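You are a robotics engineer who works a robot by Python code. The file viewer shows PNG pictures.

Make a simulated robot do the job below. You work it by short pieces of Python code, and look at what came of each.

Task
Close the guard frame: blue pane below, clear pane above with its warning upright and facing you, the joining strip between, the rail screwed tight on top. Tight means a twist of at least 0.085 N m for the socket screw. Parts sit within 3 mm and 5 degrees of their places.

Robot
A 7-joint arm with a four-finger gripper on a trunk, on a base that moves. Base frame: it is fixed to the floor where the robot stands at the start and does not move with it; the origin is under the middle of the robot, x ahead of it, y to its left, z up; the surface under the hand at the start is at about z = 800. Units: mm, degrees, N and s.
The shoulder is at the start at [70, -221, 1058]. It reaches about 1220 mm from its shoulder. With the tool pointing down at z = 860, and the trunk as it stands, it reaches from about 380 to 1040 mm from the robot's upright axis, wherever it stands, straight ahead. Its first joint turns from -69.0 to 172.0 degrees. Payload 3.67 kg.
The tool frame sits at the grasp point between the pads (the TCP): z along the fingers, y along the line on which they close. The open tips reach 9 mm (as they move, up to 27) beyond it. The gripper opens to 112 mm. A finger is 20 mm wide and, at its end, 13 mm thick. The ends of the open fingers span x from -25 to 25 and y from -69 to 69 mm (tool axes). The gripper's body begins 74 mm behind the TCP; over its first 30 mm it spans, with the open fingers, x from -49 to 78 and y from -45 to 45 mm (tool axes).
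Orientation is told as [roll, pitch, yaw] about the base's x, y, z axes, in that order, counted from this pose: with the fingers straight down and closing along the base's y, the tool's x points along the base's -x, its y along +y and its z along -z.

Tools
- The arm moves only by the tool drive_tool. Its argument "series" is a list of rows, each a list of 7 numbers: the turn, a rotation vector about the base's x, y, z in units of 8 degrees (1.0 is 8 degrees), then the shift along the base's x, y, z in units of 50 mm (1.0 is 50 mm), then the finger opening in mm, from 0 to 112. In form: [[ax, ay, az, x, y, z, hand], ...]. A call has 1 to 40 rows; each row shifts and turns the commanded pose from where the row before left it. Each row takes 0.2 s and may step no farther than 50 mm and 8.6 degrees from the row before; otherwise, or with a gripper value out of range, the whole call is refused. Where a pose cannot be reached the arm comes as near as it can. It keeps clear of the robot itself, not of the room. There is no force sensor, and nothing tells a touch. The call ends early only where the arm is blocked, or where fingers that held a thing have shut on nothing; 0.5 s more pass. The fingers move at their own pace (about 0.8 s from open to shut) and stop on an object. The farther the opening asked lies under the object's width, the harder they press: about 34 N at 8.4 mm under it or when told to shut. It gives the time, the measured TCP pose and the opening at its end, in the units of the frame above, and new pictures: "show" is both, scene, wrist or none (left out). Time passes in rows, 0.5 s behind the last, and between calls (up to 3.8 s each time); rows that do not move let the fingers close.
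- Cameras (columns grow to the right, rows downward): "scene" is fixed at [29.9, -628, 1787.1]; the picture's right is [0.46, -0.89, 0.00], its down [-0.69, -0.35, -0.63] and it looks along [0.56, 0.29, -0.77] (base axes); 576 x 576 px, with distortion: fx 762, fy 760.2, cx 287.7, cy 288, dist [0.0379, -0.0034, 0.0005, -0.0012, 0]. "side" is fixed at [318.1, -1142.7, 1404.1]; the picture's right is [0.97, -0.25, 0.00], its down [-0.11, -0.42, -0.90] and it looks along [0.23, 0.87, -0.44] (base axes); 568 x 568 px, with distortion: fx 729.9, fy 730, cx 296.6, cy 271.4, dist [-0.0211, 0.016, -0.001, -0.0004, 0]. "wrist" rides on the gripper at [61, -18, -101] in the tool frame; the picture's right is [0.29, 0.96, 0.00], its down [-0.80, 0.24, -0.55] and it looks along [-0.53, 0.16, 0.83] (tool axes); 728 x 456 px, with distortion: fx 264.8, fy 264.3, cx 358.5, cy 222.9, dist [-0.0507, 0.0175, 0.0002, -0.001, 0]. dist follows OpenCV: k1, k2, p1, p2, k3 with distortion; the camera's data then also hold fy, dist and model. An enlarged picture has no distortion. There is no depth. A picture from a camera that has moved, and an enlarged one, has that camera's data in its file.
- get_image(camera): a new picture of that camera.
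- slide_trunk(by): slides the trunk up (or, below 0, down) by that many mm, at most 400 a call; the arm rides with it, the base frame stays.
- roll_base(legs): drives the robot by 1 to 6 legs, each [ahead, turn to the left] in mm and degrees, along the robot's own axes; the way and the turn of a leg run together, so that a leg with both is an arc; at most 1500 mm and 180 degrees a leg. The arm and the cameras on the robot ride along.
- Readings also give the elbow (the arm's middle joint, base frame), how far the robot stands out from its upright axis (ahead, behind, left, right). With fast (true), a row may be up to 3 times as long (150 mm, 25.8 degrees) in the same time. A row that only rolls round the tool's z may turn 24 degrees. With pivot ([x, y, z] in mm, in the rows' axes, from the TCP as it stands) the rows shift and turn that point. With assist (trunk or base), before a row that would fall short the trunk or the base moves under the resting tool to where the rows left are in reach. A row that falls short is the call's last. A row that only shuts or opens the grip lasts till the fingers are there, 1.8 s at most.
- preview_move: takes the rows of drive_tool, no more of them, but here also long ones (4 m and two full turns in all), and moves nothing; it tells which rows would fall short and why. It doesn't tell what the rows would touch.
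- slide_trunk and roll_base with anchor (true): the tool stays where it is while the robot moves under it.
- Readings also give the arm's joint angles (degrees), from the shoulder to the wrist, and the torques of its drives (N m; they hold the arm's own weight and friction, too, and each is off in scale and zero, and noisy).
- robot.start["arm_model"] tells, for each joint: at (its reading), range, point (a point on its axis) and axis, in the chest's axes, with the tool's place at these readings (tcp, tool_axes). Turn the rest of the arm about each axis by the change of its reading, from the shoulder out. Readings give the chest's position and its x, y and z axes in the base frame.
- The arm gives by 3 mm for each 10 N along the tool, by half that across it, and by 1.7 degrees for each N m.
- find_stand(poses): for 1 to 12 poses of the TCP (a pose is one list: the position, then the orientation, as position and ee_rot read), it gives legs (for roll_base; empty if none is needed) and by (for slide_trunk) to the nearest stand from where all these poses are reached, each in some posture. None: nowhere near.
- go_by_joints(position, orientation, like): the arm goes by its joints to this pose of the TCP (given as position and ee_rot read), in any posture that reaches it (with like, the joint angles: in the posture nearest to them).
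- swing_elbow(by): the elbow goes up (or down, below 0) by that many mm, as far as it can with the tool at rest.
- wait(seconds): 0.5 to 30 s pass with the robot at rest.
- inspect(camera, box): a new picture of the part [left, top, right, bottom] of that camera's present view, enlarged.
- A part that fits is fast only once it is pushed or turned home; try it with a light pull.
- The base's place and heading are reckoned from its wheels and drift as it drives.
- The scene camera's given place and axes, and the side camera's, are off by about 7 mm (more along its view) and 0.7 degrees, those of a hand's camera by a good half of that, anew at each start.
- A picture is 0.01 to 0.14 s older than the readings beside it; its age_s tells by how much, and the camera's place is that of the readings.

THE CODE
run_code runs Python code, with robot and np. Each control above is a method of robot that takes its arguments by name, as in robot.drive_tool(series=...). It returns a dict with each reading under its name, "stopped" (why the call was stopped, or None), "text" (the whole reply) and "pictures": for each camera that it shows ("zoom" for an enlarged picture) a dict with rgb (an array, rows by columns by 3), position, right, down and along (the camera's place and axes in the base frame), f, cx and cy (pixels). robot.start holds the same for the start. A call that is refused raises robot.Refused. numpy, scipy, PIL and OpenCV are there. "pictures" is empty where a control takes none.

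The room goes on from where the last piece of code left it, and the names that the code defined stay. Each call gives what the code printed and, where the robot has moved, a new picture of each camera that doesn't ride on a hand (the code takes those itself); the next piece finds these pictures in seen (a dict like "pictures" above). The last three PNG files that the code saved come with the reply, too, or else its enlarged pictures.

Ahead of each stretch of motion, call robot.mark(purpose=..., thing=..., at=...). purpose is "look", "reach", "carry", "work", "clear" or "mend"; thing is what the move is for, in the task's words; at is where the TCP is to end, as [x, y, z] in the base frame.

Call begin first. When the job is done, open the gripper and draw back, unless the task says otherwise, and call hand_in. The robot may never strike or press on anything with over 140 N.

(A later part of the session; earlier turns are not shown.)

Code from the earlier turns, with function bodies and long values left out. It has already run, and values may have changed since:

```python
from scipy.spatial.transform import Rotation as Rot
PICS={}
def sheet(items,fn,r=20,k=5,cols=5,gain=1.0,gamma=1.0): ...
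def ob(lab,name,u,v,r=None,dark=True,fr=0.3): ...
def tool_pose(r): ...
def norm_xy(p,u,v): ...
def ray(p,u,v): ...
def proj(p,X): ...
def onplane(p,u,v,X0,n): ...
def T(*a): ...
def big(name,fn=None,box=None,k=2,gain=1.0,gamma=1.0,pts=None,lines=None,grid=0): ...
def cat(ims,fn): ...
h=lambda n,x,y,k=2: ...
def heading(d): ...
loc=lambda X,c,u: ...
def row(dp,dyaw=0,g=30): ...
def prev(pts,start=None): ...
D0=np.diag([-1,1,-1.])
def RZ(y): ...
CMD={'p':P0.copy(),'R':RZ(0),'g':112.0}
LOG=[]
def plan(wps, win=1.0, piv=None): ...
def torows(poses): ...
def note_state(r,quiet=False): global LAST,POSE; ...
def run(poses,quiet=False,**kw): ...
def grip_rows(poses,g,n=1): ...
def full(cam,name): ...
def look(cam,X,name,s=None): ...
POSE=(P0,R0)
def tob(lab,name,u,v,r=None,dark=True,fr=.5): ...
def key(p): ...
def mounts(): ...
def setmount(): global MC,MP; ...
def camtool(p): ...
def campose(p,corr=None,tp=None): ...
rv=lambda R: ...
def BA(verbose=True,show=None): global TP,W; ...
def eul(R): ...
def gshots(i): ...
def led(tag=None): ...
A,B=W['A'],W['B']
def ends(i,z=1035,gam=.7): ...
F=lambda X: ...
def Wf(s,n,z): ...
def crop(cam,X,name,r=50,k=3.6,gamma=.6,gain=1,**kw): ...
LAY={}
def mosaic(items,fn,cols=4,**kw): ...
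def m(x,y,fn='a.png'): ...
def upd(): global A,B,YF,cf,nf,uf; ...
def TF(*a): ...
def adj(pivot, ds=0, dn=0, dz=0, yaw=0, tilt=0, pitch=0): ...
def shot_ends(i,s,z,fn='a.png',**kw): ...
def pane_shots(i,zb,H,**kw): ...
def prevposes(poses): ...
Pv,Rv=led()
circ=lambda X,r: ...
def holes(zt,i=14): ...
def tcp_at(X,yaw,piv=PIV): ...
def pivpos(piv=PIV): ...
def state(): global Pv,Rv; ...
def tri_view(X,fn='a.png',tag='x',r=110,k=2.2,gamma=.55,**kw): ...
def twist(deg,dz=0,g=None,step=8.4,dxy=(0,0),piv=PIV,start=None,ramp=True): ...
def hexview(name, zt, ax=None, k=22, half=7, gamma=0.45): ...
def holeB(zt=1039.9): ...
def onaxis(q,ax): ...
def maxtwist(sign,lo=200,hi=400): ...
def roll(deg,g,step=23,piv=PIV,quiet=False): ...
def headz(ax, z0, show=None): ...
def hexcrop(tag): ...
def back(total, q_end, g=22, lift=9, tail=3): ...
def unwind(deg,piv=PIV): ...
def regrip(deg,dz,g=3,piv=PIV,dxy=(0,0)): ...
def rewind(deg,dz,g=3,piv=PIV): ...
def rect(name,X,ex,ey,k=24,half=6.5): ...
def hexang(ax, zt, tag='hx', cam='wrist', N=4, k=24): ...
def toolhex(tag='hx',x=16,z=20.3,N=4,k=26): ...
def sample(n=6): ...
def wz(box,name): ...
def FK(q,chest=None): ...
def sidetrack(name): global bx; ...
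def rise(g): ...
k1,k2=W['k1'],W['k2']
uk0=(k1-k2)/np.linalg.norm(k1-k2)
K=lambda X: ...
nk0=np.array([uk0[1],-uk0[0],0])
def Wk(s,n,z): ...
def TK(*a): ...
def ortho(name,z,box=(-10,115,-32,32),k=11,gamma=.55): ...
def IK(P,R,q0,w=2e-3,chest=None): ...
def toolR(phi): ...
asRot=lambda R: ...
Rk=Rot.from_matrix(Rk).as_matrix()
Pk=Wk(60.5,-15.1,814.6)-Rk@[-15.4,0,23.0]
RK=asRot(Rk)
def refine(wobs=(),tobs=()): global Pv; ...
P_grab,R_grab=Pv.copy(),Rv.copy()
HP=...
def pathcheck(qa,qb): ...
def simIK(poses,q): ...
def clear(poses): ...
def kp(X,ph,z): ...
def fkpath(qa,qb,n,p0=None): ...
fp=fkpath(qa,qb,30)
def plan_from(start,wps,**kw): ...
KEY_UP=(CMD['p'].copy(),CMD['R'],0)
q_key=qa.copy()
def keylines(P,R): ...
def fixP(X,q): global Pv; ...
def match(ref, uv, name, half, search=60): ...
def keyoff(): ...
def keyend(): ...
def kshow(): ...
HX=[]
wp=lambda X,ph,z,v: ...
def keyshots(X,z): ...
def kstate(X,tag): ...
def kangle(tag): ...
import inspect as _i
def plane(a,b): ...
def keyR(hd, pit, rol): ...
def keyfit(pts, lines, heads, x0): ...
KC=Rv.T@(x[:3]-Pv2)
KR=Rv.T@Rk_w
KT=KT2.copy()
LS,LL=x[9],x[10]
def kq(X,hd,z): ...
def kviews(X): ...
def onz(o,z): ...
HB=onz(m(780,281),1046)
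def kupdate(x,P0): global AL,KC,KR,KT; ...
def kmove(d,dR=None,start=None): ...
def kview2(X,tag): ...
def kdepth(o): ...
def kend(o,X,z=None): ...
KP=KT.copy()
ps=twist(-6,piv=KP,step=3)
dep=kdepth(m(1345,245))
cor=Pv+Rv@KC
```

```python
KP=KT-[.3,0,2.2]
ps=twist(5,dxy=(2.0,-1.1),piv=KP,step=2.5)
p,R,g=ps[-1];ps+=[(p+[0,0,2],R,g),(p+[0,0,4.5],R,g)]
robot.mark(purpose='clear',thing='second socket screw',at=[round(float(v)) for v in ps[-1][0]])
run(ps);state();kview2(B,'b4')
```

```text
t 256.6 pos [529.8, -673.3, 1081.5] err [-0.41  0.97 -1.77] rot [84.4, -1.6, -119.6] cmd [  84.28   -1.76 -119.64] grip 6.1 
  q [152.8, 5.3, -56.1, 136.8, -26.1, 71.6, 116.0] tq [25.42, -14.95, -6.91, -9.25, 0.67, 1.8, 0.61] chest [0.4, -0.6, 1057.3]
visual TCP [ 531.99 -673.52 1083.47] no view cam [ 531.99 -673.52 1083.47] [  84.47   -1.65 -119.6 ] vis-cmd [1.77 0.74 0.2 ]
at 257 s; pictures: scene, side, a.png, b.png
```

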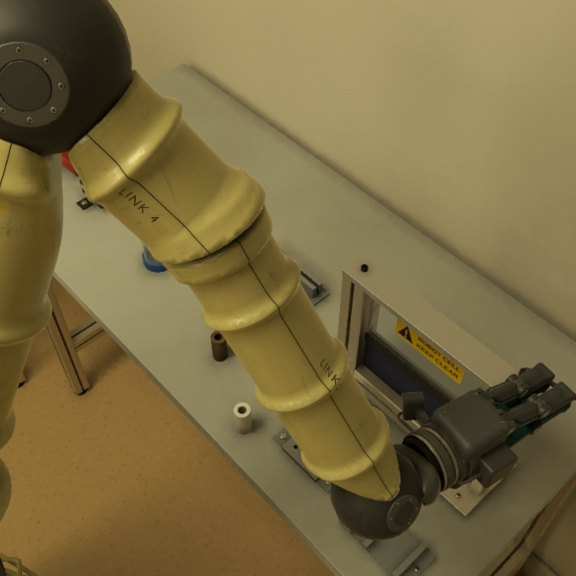

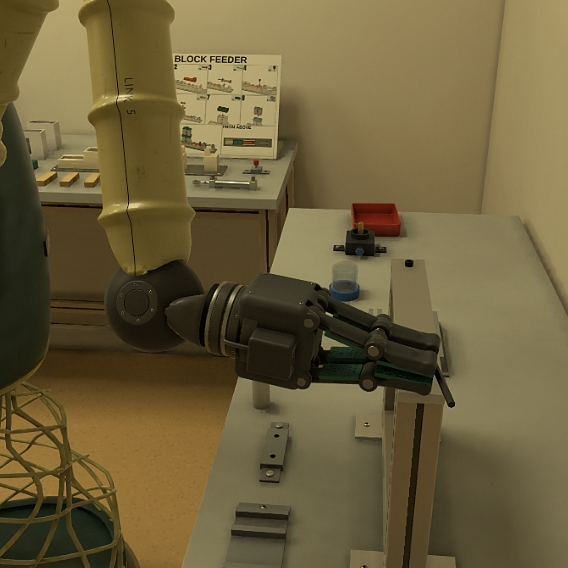

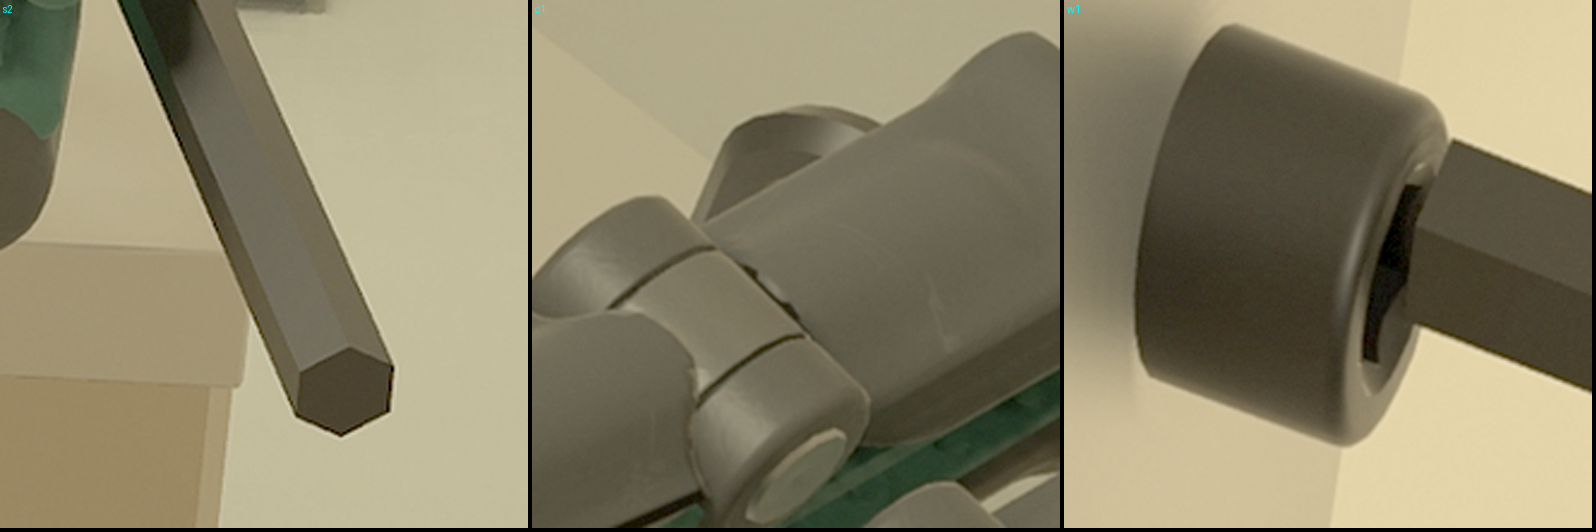

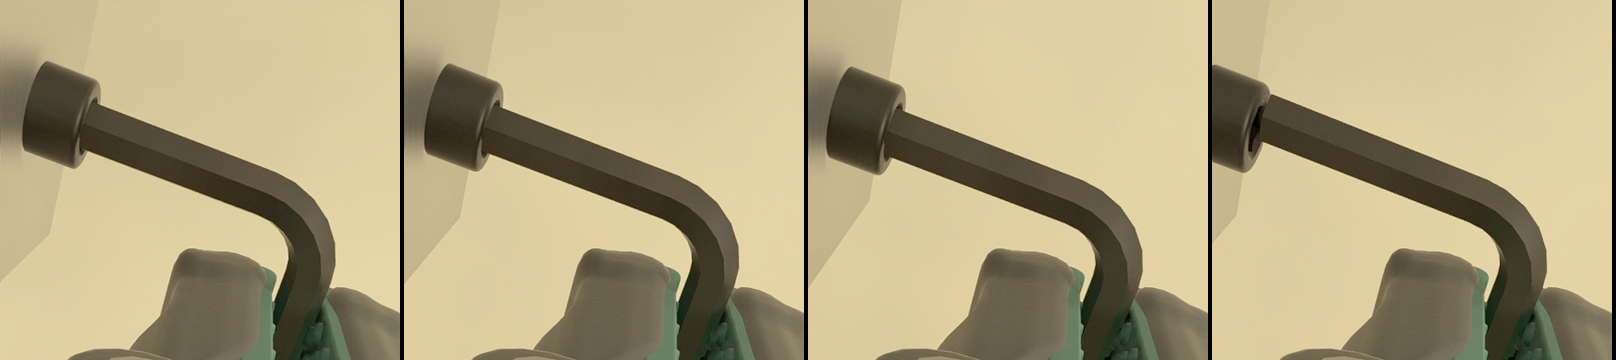

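```python
print(k1,k2,K(k1),K(k2),uk0,nk0,'Pk',Pk,K(Pk),'grab',P_grab,K(P_grab));print(Rk,RK,R_grab);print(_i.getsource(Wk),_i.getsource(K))
print([k for k in PICS if 'k' in k][:80])
Rg=R_grab if isinstance(R_grab,np.ndarray) else R_grab.as_matrix()@D0
print('corner at grab',K(P_grab+Rg@[36.6,0,17.5]),'tip',K(P_grab+Rg@[36.6,-32.8,17.5]))
u,v=proj('sc0',Wk(50,-15,812)).astype(int);print(u,v)
p=robot.inspect(camera='scene',box=[325,456,445,576])['pictures']['zoom'];p['cam']='scene';p['pose']=POSE;PICS['restnow']=p
cat([big('sc0',box=(325,456,445,576),k=5.5,gamma=.7),big('restnow',k=660/576,gamma=.7,lines=[[Wk(s,-40,812.1),Wk(s,10,812.1)] for s in (17,60.5)]+[[Wk(8.5,-15.1,814.6),Wk(100.4,-15.1,814.6)]])],'a.png')
print(HP)
```

```text
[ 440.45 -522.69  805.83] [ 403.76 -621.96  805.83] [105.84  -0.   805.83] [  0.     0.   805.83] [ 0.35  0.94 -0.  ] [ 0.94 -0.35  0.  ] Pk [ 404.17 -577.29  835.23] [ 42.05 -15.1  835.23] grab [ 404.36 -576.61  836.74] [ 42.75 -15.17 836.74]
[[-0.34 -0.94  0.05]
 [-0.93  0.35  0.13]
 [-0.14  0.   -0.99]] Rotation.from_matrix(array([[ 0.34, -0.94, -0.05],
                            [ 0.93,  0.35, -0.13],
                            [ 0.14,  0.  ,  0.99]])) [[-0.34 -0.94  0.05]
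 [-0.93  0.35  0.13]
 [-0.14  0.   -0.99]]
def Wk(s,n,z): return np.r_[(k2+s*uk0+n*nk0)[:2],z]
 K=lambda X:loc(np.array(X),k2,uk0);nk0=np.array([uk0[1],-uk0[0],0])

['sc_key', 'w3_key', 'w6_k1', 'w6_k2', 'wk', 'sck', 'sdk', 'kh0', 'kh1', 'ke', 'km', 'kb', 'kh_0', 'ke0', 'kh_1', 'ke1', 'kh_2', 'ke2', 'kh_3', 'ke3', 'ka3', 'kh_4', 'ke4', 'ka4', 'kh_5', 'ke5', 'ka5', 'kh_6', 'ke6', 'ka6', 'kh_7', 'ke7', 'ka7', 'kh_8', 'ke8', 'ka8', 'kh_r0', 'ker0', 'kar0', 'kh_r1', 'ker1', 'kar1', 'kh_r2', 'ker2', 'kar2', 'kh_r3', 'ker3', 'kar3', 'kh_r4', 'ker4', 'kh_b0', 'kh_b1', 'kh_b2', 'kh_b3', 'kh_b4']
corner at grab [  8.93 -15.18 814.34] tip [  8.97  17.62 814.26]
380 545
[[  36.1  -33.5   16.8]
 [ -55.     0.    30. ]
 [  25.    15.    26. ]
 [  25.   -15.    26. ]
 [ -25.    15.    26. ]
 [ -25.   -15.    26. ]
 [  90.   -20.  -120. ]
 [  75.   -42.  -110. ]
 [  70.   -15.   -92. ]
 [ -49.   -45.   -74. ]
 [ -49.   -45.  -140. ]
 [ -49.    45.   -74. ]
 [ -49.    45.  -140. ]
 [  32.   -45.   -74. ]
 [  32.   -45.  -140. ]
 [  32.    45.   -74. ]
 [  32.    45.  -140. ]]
at 257 s; pictures: a.png
```

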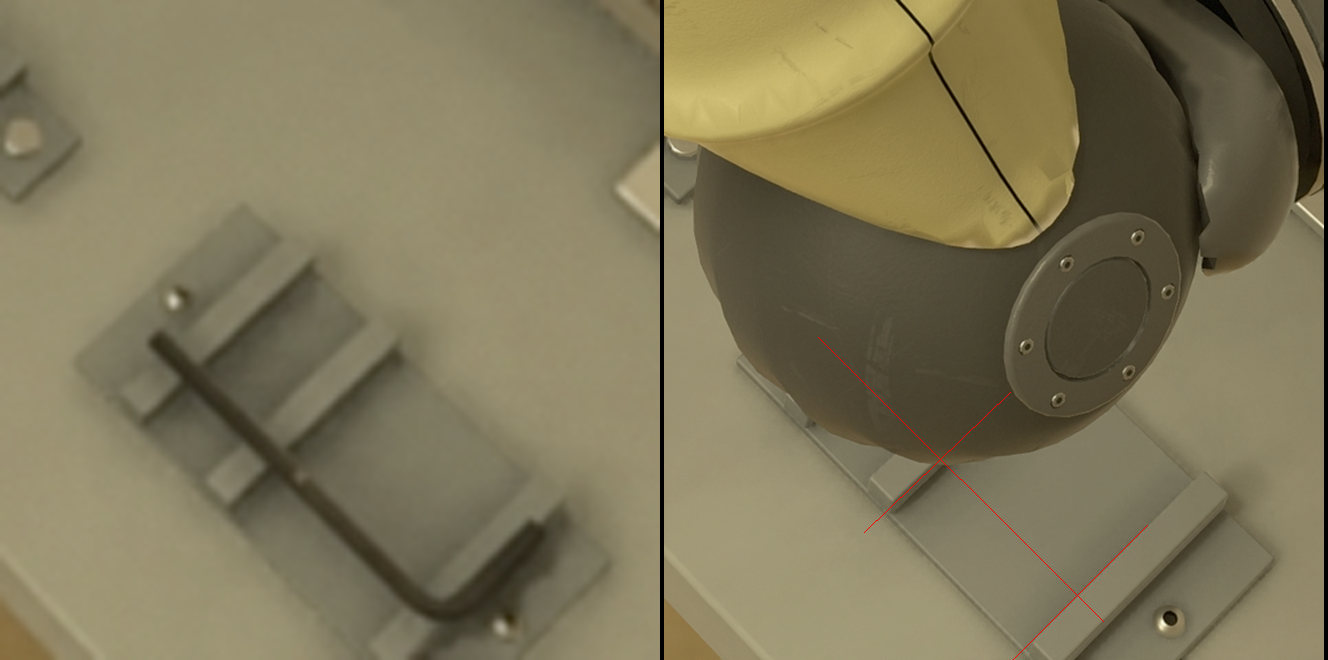

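```python
print(len(fp),[round(np.degrees((b[1]*a[1].inv()).magnitude()),1) for a,b in zip(fp,fp[1:])]);clear(fp)
# key in the hand after the slip on B
dA=Rot.from_euler('y',3.5,degrees=True).as_matrix();KR2=dA@KR;KC2=np.array([12,0,21.3])+dA@(KC-[12,0,21.3]);print(KR2[:,0],KC2)
Rrest=np.c_[-uk0,np.cross(-nk0,-uk0),-nk0]
def kput(s,n,z,KR_=None,KC_=None):
    R=Rrest@(KR2 if KR_ is None else KR_).T;return (Wk(s,n,z)-R@(KC2 if KC_ is None else KC_),asRot(R),0)
UP=kput(10.5,-15,814.6+45);print(UP[0],UP[1].as_euler('xyz',degrees=True))
qe=simIK([(KEY_UP[0],KEY_UP[1],0),UP],q_key)[-1];print(qe)
p0=CMD['p'];Rr=RZ(10)*CMD['R']
r1=plan([(p0+[-2,0,24],None,0,12),(np.array([462,-668,1122.]),Rr,0,28)],win=1.2);clear(r1)
q1=simIK(r1,LAST['joint angles']);print(q1.round(0))
arc=fkpath(q1[-1],qe,30,p0=r1[-1][0]-FK(q1[-1])[0]);clear(arc)
print([round(np.degrees((b[1]*a[1].inv()).magnitude()),1) for a,b in zip(arc,arc[1:])]);print(np.array([a[0] for a in arc]).round(0)[::3])
```

```text
30 [np.float64(7.7), np.float64(7.6), np.float64(7.5), np.float64(7.4), np.float64(7.3), np.float64(7.2), np.float64(7.1), np.float64(7.1), np.float64(7.0), np.float64(7.0), np.float64(6.9), np.float64(6.9), np.float64(6.9), np.float64(6.9), np.float64(6.9), np.float64(7.0), np.float64(7.0), np.float64(7.1), np.float64(7.1), np.float64(7.2), np.float64(7.3), np.float64(7.4), np.float64(7.5), np.float64(7.6), np.float64(7.7), np.float64(7.8), np.float64(8.0), np.float64(8.1), np.float64(8.2)]
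clearance [95.0, 87.0, 79.0, 72.0, 69.0, 63.0, 59.0, 61.0, 69.0, 79.0, 81.0, 77.0, 76.0, 76.0, 78.0, 81.0, 87.0, 95.0, 103.0, 96.0, 89.0, 81.0, 73.0, 64.0, 58.0, 56.0, 55.0, 51.0, 55.0, 68.0] lowest 848.2375876144397
[ 0.95 -0.   -0.32] [35.55  0.52 13.41]
[ 401.68 -578.59  883.51] [ -6.4  -18.38  71.67]
[ 170.     25.3   -50.9   128.     20.5   -33.3  -143.05]
clearance [6.0, 16.0, 26.0, 35.0, 55.0, 65.0] lowest 1049.4263807451355
[[153.   5. -57. 137. -27.  71. 116.]
 [154.   4. -57. 137. -27.  70. 117.]
 [156.   4. -58. 137. -30.  70. 118.]
 [158.   5. -62. 138. -38.  72. 118.]
 [161.   7. -65. 138. -45.  74. 118.]
 [162.   7. -67. 139. -49.  75. 118.]]
clearance [57.0, 61.0, 71.0, 72.0, 79.0, 89.0, 101.0, 112.0, 123.0, 131.0, 129.0, 123.0, 118.0, 116.0, 115.0, 115.0, 116.0, 119.0, 122.0, 117.0, 109.0, 103.0, 101.0, 103.0, 103.0, 101.0, 103.0, 107.0, 111.0, 116.0] lowest 846.7286650504798
[np.float64(8.3), np.float64(8.1), np.float64(8.0), np.float64(7.9), np.float64(7.8), np.float64(7.7), np.float64(7.6), np.float64(7.5), np.float64(7.4), np.float64(7.3), np.float64(7.3), np.float64(7.2), np.float64(7.2), np.float64(7.2), np.float64(7.2), np.float64(7.2), np.float64(7.2), np.float64(7.3), np.float64(7.3), np.float64(7.4), np.float64(7.5), np.float64(7.5), np.float64(7.6), np.float64(7.7), np.float64(7.8), np.float64(8.0), np.float64(8.1), np.float64(8.2), np.float64(8.3)]
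[[ 460. -682. 1113.]
 [ 449. -717. 1084.]
 [ 433. -743. 1052.]
 [ 416. -758. 1018.]
 [ 399. -760.  983.]
 [ 385. -750.  949.]
 [ 377. -727.  919.]
 [ 375. -695.  896.]
 [ 379. -654.  882.]
 [ 391. -609.  879.]]
at 257 s; pictures: none, as the robot has not moved
```

```python
prevposes(r1+arc)
t=robot.preview_move(series=torows(r1+arc))['text']
if t.startswith('every row'):
    robot.mark(purpose='carry',thing='hex key',at=[round(float(v)) for v in UP[0]-[0,0,45]])
    run(r1);state()
    HX.clear()
    for c in('scene','side','wrist'): hexang(HB,1046,cam=c)
    cat(HX,'b.png')
```

```text
every row is in reach
t 258.4 pos [462.1, -669.2, 1120.0] err [ 0.1 -1.2 -2. ] rot [84.1, -1.3, -109.6] cmd [  84.28   -1.76 -109.64] grip 6.1 
  q [152.7, 3.7, -70.8, 138.6, -47.0, 83.3, 125.7] tq [22.13, -13.5, -7.03, -10.34, 0.73, 1.61, 0.49] chest [0.1, -0.7, 1058.1]
visual TCP [ 462.16 -667.66 1118.8 ] no view cam [ 462.16 -667.66 1118.8 ] [  84.11   -1.34 -109.61] vis-cmd [ 0.16  0.34 -3.2 ]
hex 20.0 r 2.5 off -0.08 -0.1 rel to hand 9.6
hex 40.5 r 2.6 off 0.12 -0.08 rel to hand 30.1
hex 56.5 r 2.55 off -1.72 1.16 rel to hand 46.1
at 258 s; pictures: scene, side, b.png
```

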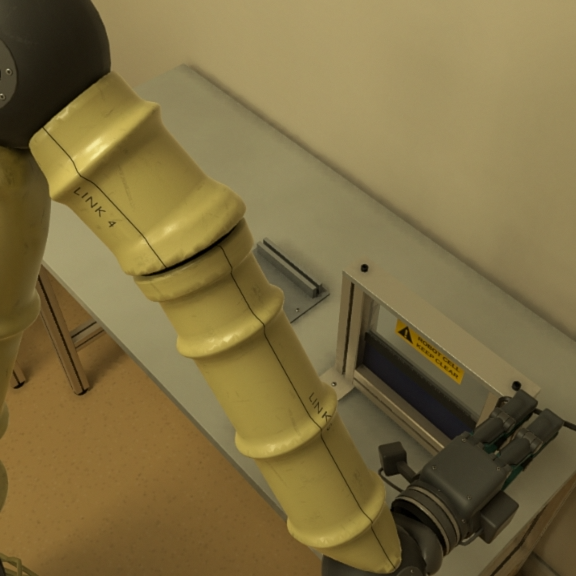

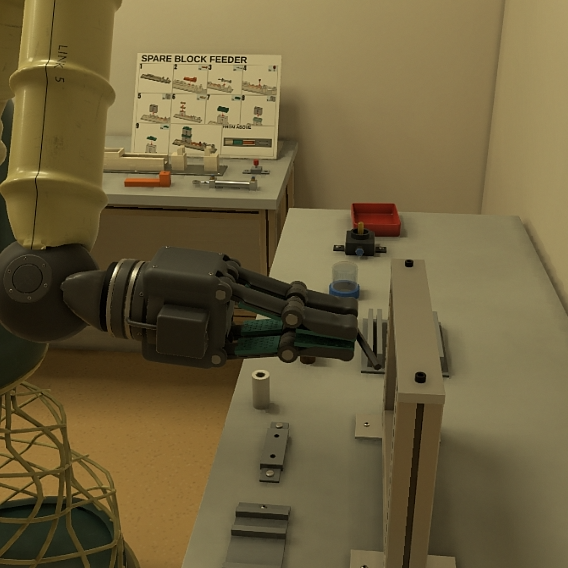

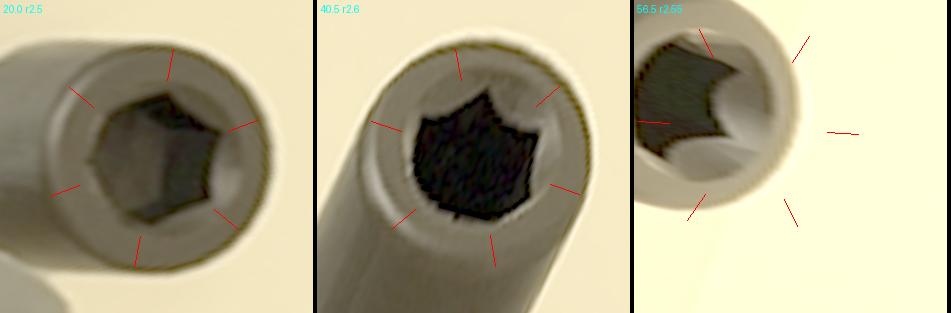

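```python
t=robot.preview_move(series=torows(arc))['text'];print(t)
if t.startswith('every row'):
    run(arc);state()
    cor=Pv+Rv@KC2;tip=cor-33.6*Rv@KR2[:,2];end=cor-LL*Rv@KR2[:,0]
    mosaic([('side',(tip+cor)/2,'s1'),('scene',(tip+cor)/2,'c1'),('wrist',(tip+cor)/2,'w1'),('side',end,'s2'),('scene',end,'c2'),('wrist',Wk(10,0,812),'w2')],'a.png',cols=3,r=200,k=1.3,gamma=.55)
```

```text
every row is in reach
t 265.0 pos [400.1, -577.1, 882.6] err [-1.58  1.49 -0.91] rot [-6.5, -18.5, 71.5] cmd [ -6.4  -18.38  71.67] grip 6.1 
  q [105.3, -4.4, -84.4, 128.3, -97.3, 96.6, -12.7] tq [37.66, -2.04, -16.34, -3.81, -0.11, 0.81, 0.5] chest [0.6, -0.7, 1057.6]
visual TCP [ 400.95 -576.96  882.13] one view cam [ 401.85 -577.69  881.35] [ -6.43 -18.42  71.61] vis-cmd [-0.74  1.64 -1.39]
at 265 s; pictures: scene, side, a.png
```

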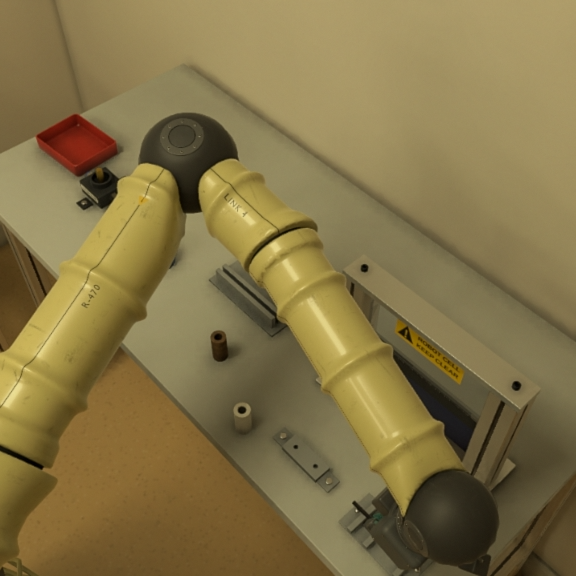

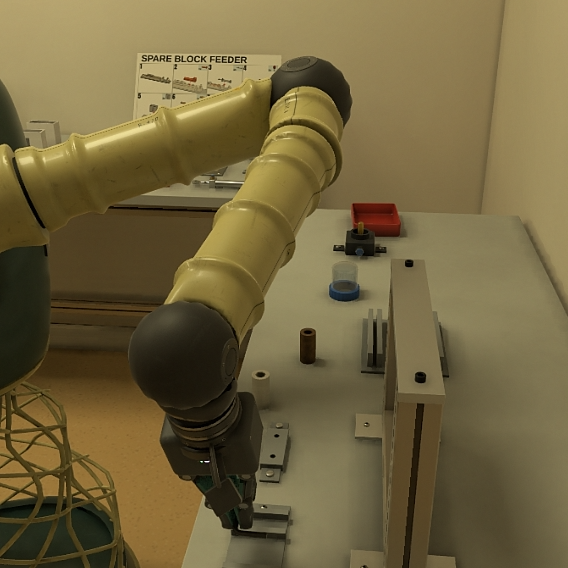

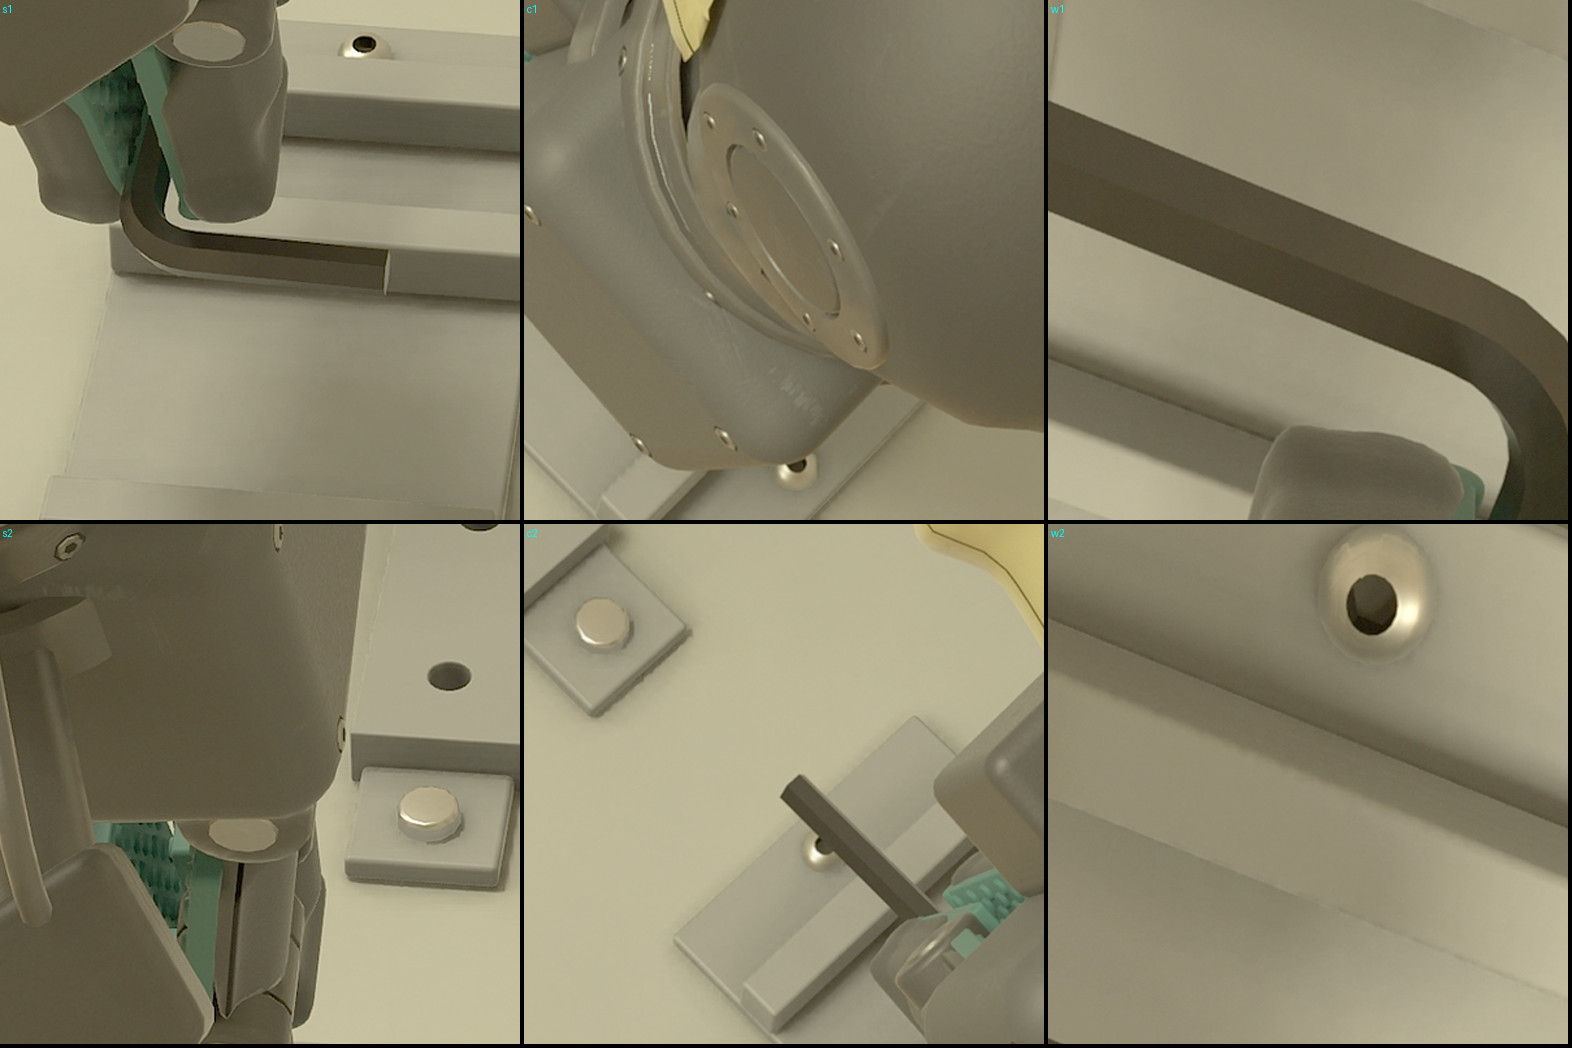

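```python
def armclear(q):
    P,Rt,J,pts=FK(np.array(q,float));out=[]
    for a,b in((pts[1],pts[3]),(pts[3],pts[5])):
        X=np.array([F(a+t*(b-a)) for t in np.linspace(0,1,30)]);out.append(np.linalg.norm(np.clip(np.c_[abs(X[:,0])-140,abs(X[:,1])-20,X[:,2]-1046],0,None),axis=1).min())
    return np.round(out),pts[3].round()
print(armclear(LAST['joint angles']),LAST['elbow'])
crop('wrist',tip,'w3',r=100,k=2.6,gamma=.55,pts=[tip]).save('b.png');LAY['b.png']=(3000,1,['w3'])
x=keyfit([(m(386,272),'tip'),(m(793,787),'end')],[(m(230,257),'s'),(m(900,888),'l'),(m(1100,176),'s'),(m(1430,310),'s'),(m(146,180),'l')],[(m(1372,604),k2)],np.r_[cor,Rot.from_matrix(Rv@KR2).as_euler('ZYX',degrees=True)])
Rw=keyR(*x[3:6]);print('corner',K(x[:3]),'tip',K(x[:3]-x[9]*Rw[:,2]),'end',K(x[:3]-x[10]*Rw[:,0]));print('pred',K(cor),K(tip),K(end))
```

```text
(array([239., 174.]), array([ 574., -218., 1192.])) [572.9, -216.3, 1193.8]
fit [ 392.5  -607.71  861.38 -109.26    1.46   86.52    0.29   -0.21   -0.99   32.66   92.48] res [ 0.04  0.01  0.02  0.03  0.12  0.03 -0.13 -0.18 -0.    0.1   0.02 -0.07  0.04 -0.    0.04 -0.03 -0.15 -0.15 -0.04]
corner [  9.47 -15.51 861.38] tip [ 10.1   17.09 859.4 ] end [101.9  -17.15 863.73]
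pred [ 11.81 -16.3  858.18] [ 11.73  17.3  858.21] [104.5  -16.08 858.3 ]
at 265 s; pictures: b.png
```

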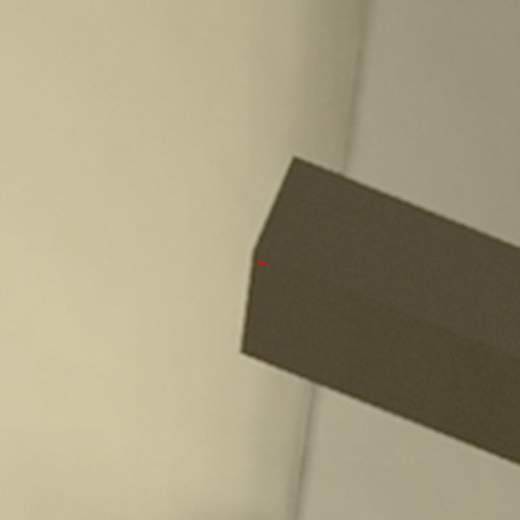

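```python
p0=CMD['p'].copy();sh=.7*nk0
ps=plan([(p0+sh+[0,0,-36],None,0,14),(p0+sh+[0,0,-42.5],None,0,5)],win=1.0)
t=robot.preview_move(series=torows(ps))['text'];print(t);assert t.startswith('every row')
run(ps);state()
cor=Pv+Rv@KC2;tip=cor-33.6*Rv@KR2[:,2];end=cor-LL*Rv@KR2[:,0];print('pred',K(cor),K(tip),K(end))
mosaic([('side',(tip+cor)/2,'s1'),('scene',end,'c2'),('wrist',tip*.8+cor*.2,'w1'),('wrist',(cor+k2)/2,'w2')],'a.png',cols=2,r=220,k=1.5,gamma=.55)
```

```text
every row is in reach
t 266.3 pos [402.4, -576.9, 839.2] err [ 0.06  1.93 -1.81] rot [-6.5, -18.5, 71.4] cmd [ -6.4  -18.38  71.67] grip 6.1 
  q [103.2, -3.4, -80.3, 128.3, -93.3, 94.4, -13.7] tq [36.73, -2.74, -16.62, -1.23, 0.03, 0.71, 0.6] chest [0.3, -0.6, 1057.6]
visual TCP [ 402.15 -578.17  840.69] one view cam [ 402.2  -578.52  840.32] [ -6.58 -18.35  71.47] vis-cmd [-0.19  0.66 -0.32]
pred [ 11.07 -14.8  816.76] [ 10.9   18.8  816.84] [103.76 -14.34 816.83]
at 266 s; pictures: scene, side, a.png
```

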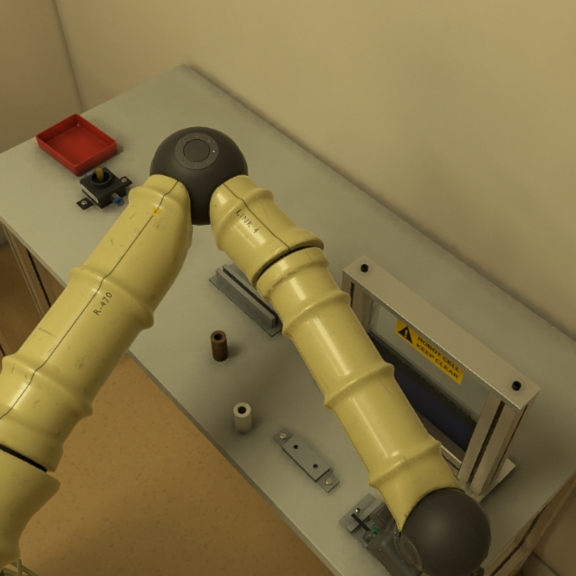

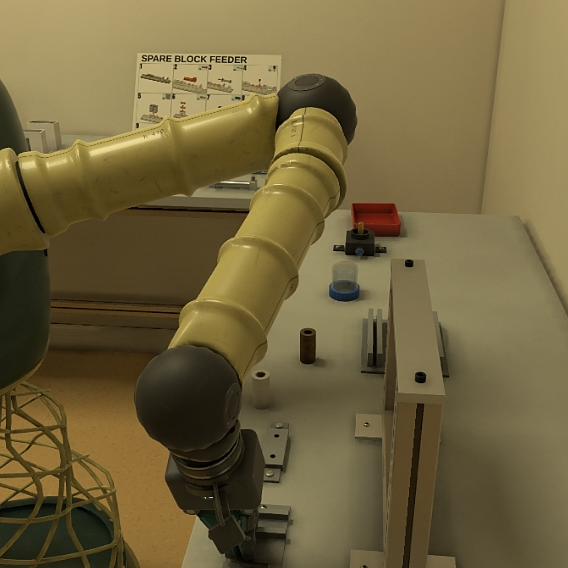

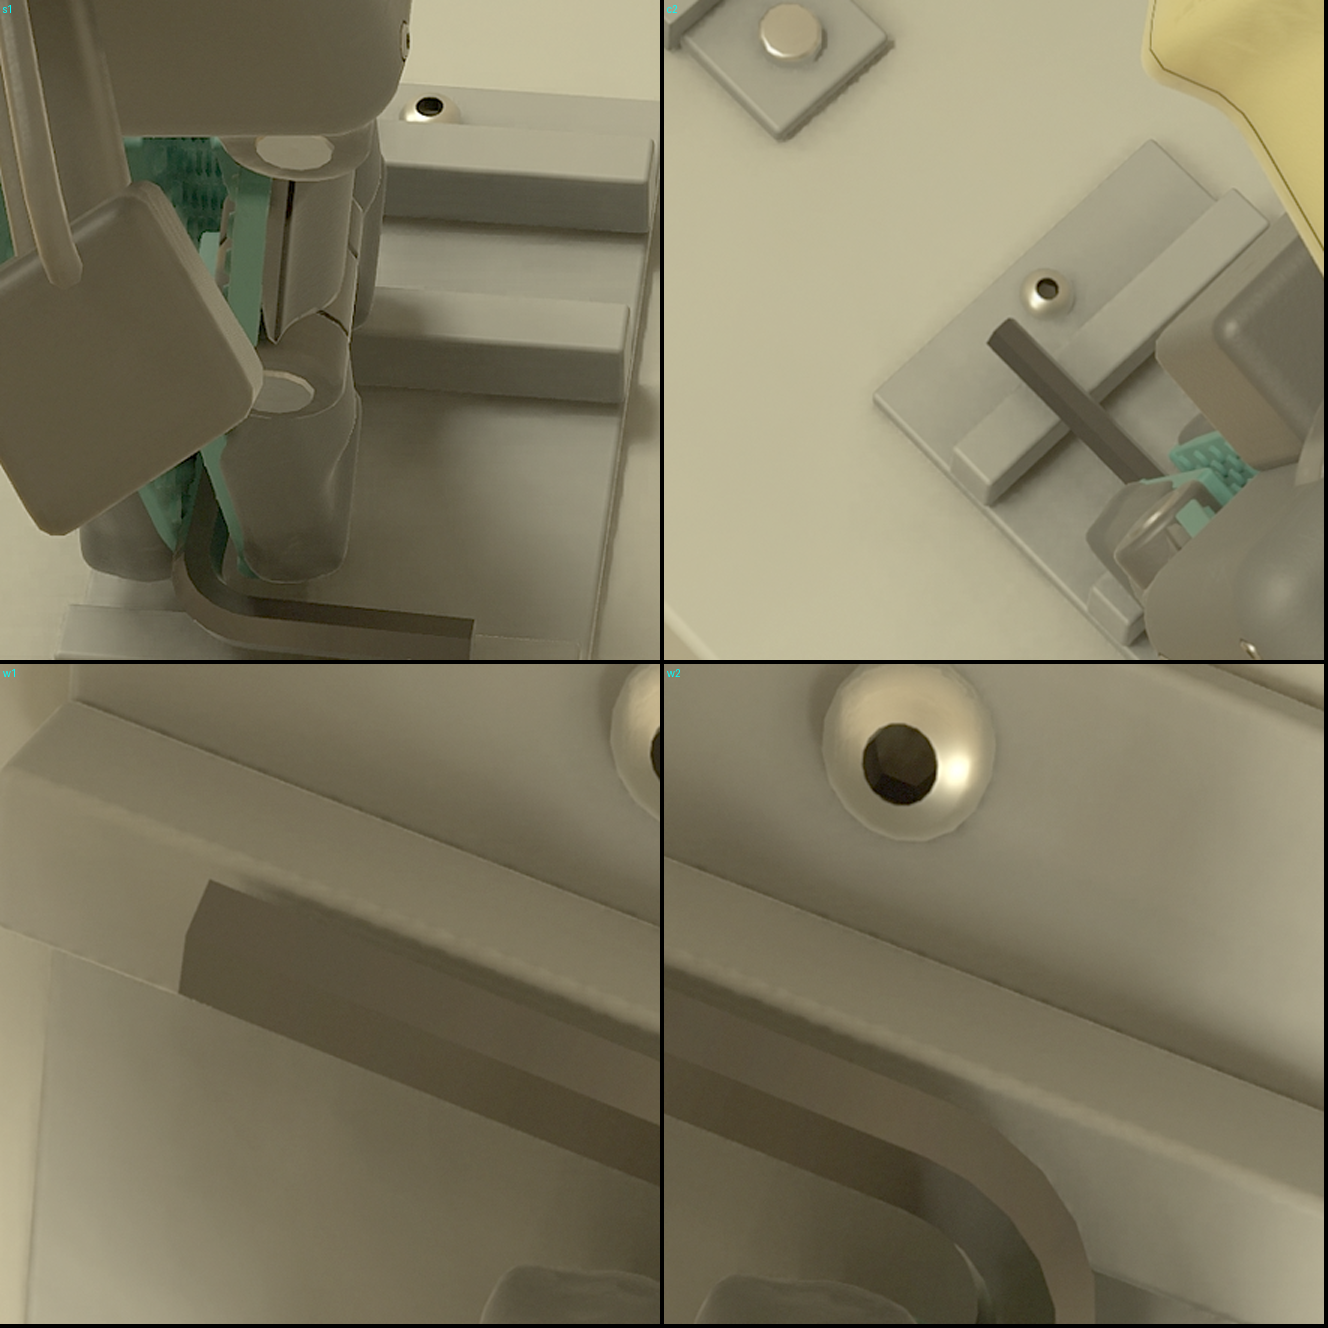

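```python
p0=CMD['p']+[0,0,-1.8]
run([(p0,CMD['R'],0),(p0,CMD['R'],0)])
robot.mark(purpose='clear',thing='hex key',at=[round(float(v)) for v in p0+[-15,-10,120]])
run([(p0,CMD['R'],22)]);state()
mosaic([('side',(tip+cor)/2,'s1'),('scene',end,'c2'),('wrist',tip*.8+cor*.2,'w1'),('wrist',cor+10*uk0,'w2')],'a.png',cols=2,r=220,k=1.5,gamma=.55)
```

```text
t 266.8 pos [401.2, -578.6, 839.1] err [-1.14  0.23 -0.11] rot [-6.5, -18.5, 71.4] cmd [ -6.4  -18.38  71.67] grip 6.1 
  q [103.1, -3.3, -80.2, 128.2, -93.1, 94.4, -13.7] tq [36.82, -1.95, -16.5, -2.1, -0.1, 0.82, 0.45] chest [0.4, -0.6, 1057.6]
t 267.4 pos [401.2, -578.9, 838.7] err [-1.14 -0.07 -0.51] rot [-6.5, -18.5, 71.4] cmd [ -6.4  -18.38  71.67] grip 22.2 
  q [103.1, -3.3, -80.1, 128.2, -93.1, 94.3, -13.6] tq [37.54, -2.36, -16.48, -1.68, -0.06, 0.88, 0.62] chest [0.2, -0.5, 1057.6]
visual TCP [ 402.36 -579.35  839.26] one view cam [ 402.72 -579.38  839.27] [ -6.49 -18.5   71.46] vis-cmd [ 0.02 -0.52  0.05]
at 267 s; pictures: scene, side, a.png
```

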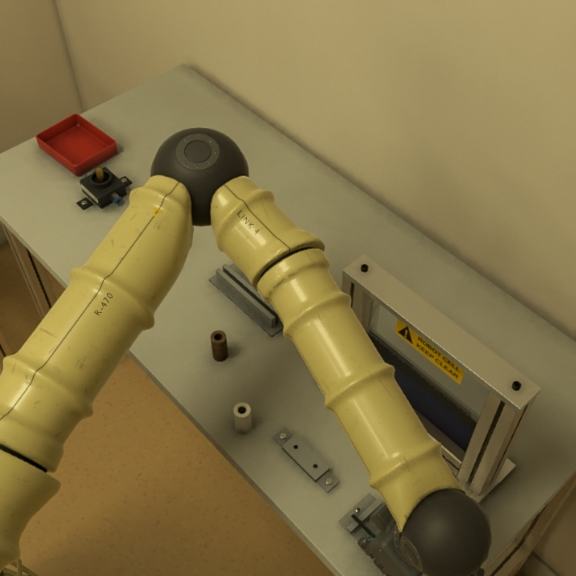

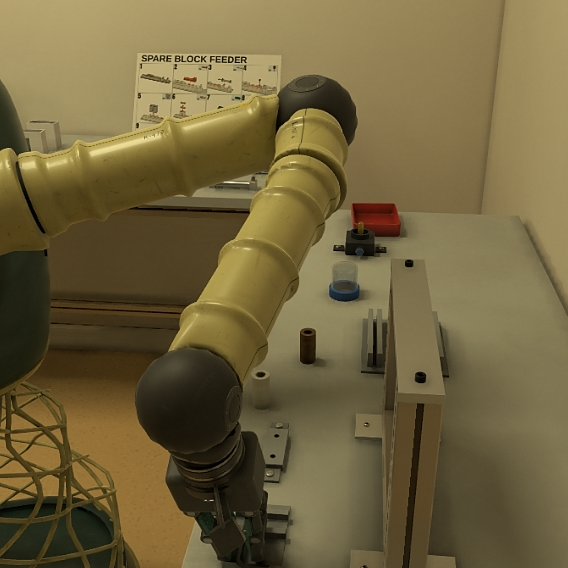

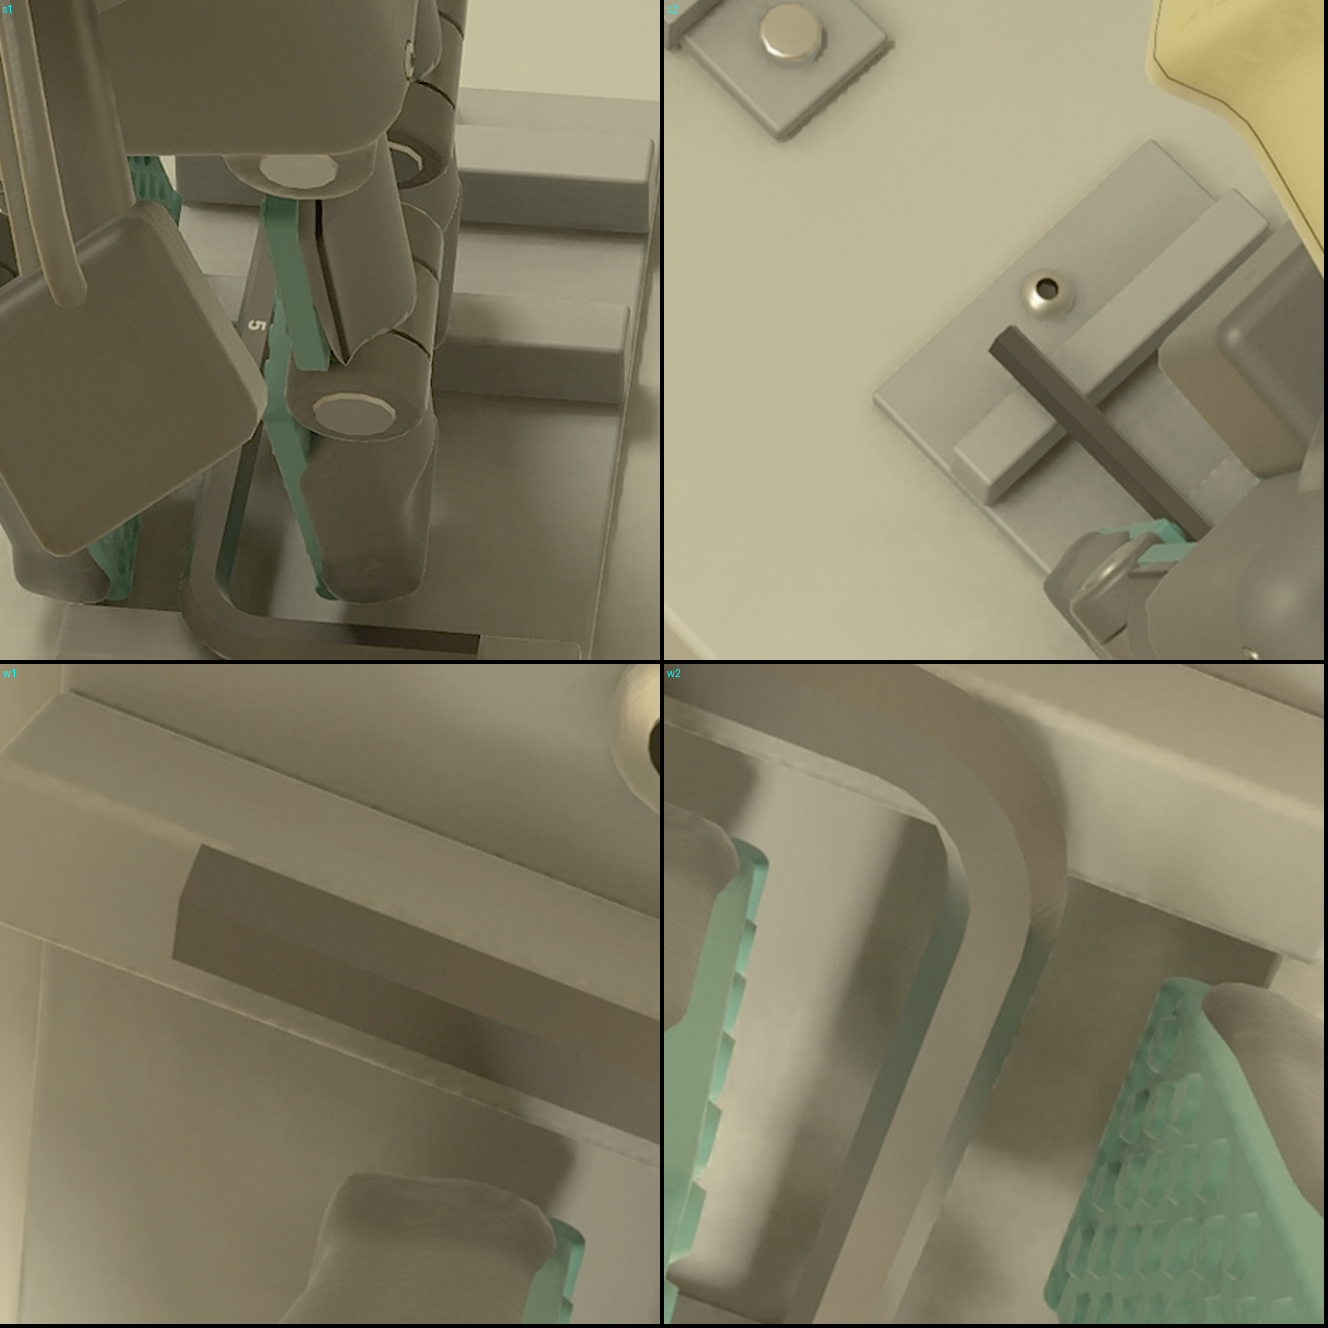

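```python
p0=CMD['p'].copy();pe=np.array([385,-520,1000.])
ps=plan([(p0+[0,0,35],None,22,14),(pe,None,100,30)],win=1.2)
t=robot.preview_move(series=torows(ps))['text'];print(t);clear(ps);print([armclear(q)[0] for q in simIK(ps,LAST['joint angles'])])
assert t.startswith('every row')
robot.mark(purpose='clear',thing='hex key',at=[round(float(v)) for v in pe])
run(ps)
ims=[]
for cam,box,n in(('scene',[300,240,576,516],'fin_sc'),('side',[200,180,568,548],'fin_sd')):
    p=robot.inspect(camera=cam,box=box)['pictures']['zoom'];p['cam']=cam;p['pose']=POSE;PICS[n]=p;ims.append(big(n,k=1.4,gamma=.7))
cat(ims,'a.png')
full('scene','sc_end');full('side','sd_end');cat([big('sc0',k=1.3,gamma=.75),big('sc_end',k=1.3,gamma=.75)],'b.png')
HX.clear();hexang(A,1045.9,cam='scene');hexang(HB,1046,cam='scene');cat(HX,'c.png');print(headz(A,1046),headz(B,1046))
```

```text
every row is in reach
clearance [115.0, 115.0, 115.0, 119.0, 125.0, 132.0, 140.0, 147.0, 151.0] lowest 810.4100469982171
[array([220., 156.]), array([226., 161.]), array([234., 168.]), array([250., 181.]), array([271., 199.]), array([293., 218.]), array([314., 238.]), array([334., 257.]), array([342., 266.])]
t 269.7 pos [385.3, -520.8, 998.7] err [ 0.3 -0.8 -1.3] rot [-6.4, -18.4, 71.8] cmd [ -6.4  -18.38  71.67] grip 99.7 
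  q [116.3, -12.7, -92.1, 132.4, -111.2, 97.8, -8.4] tq [34.67, -2.24, -14.34, -6.92, -0.04, 0.89, 0.52] chest [0.3, -0.6, 1057.4]
hex 26.5 r 2.5 off -0.18 -0.08 rel to hand 15.1
hex 19.0 r 2.5 off -0.1 -0.1 rel to hand 7.6
1045.9190954273201 1045.9727748988066
at 270 s; pictures: scene, side, a.png, b.png, c.png
```

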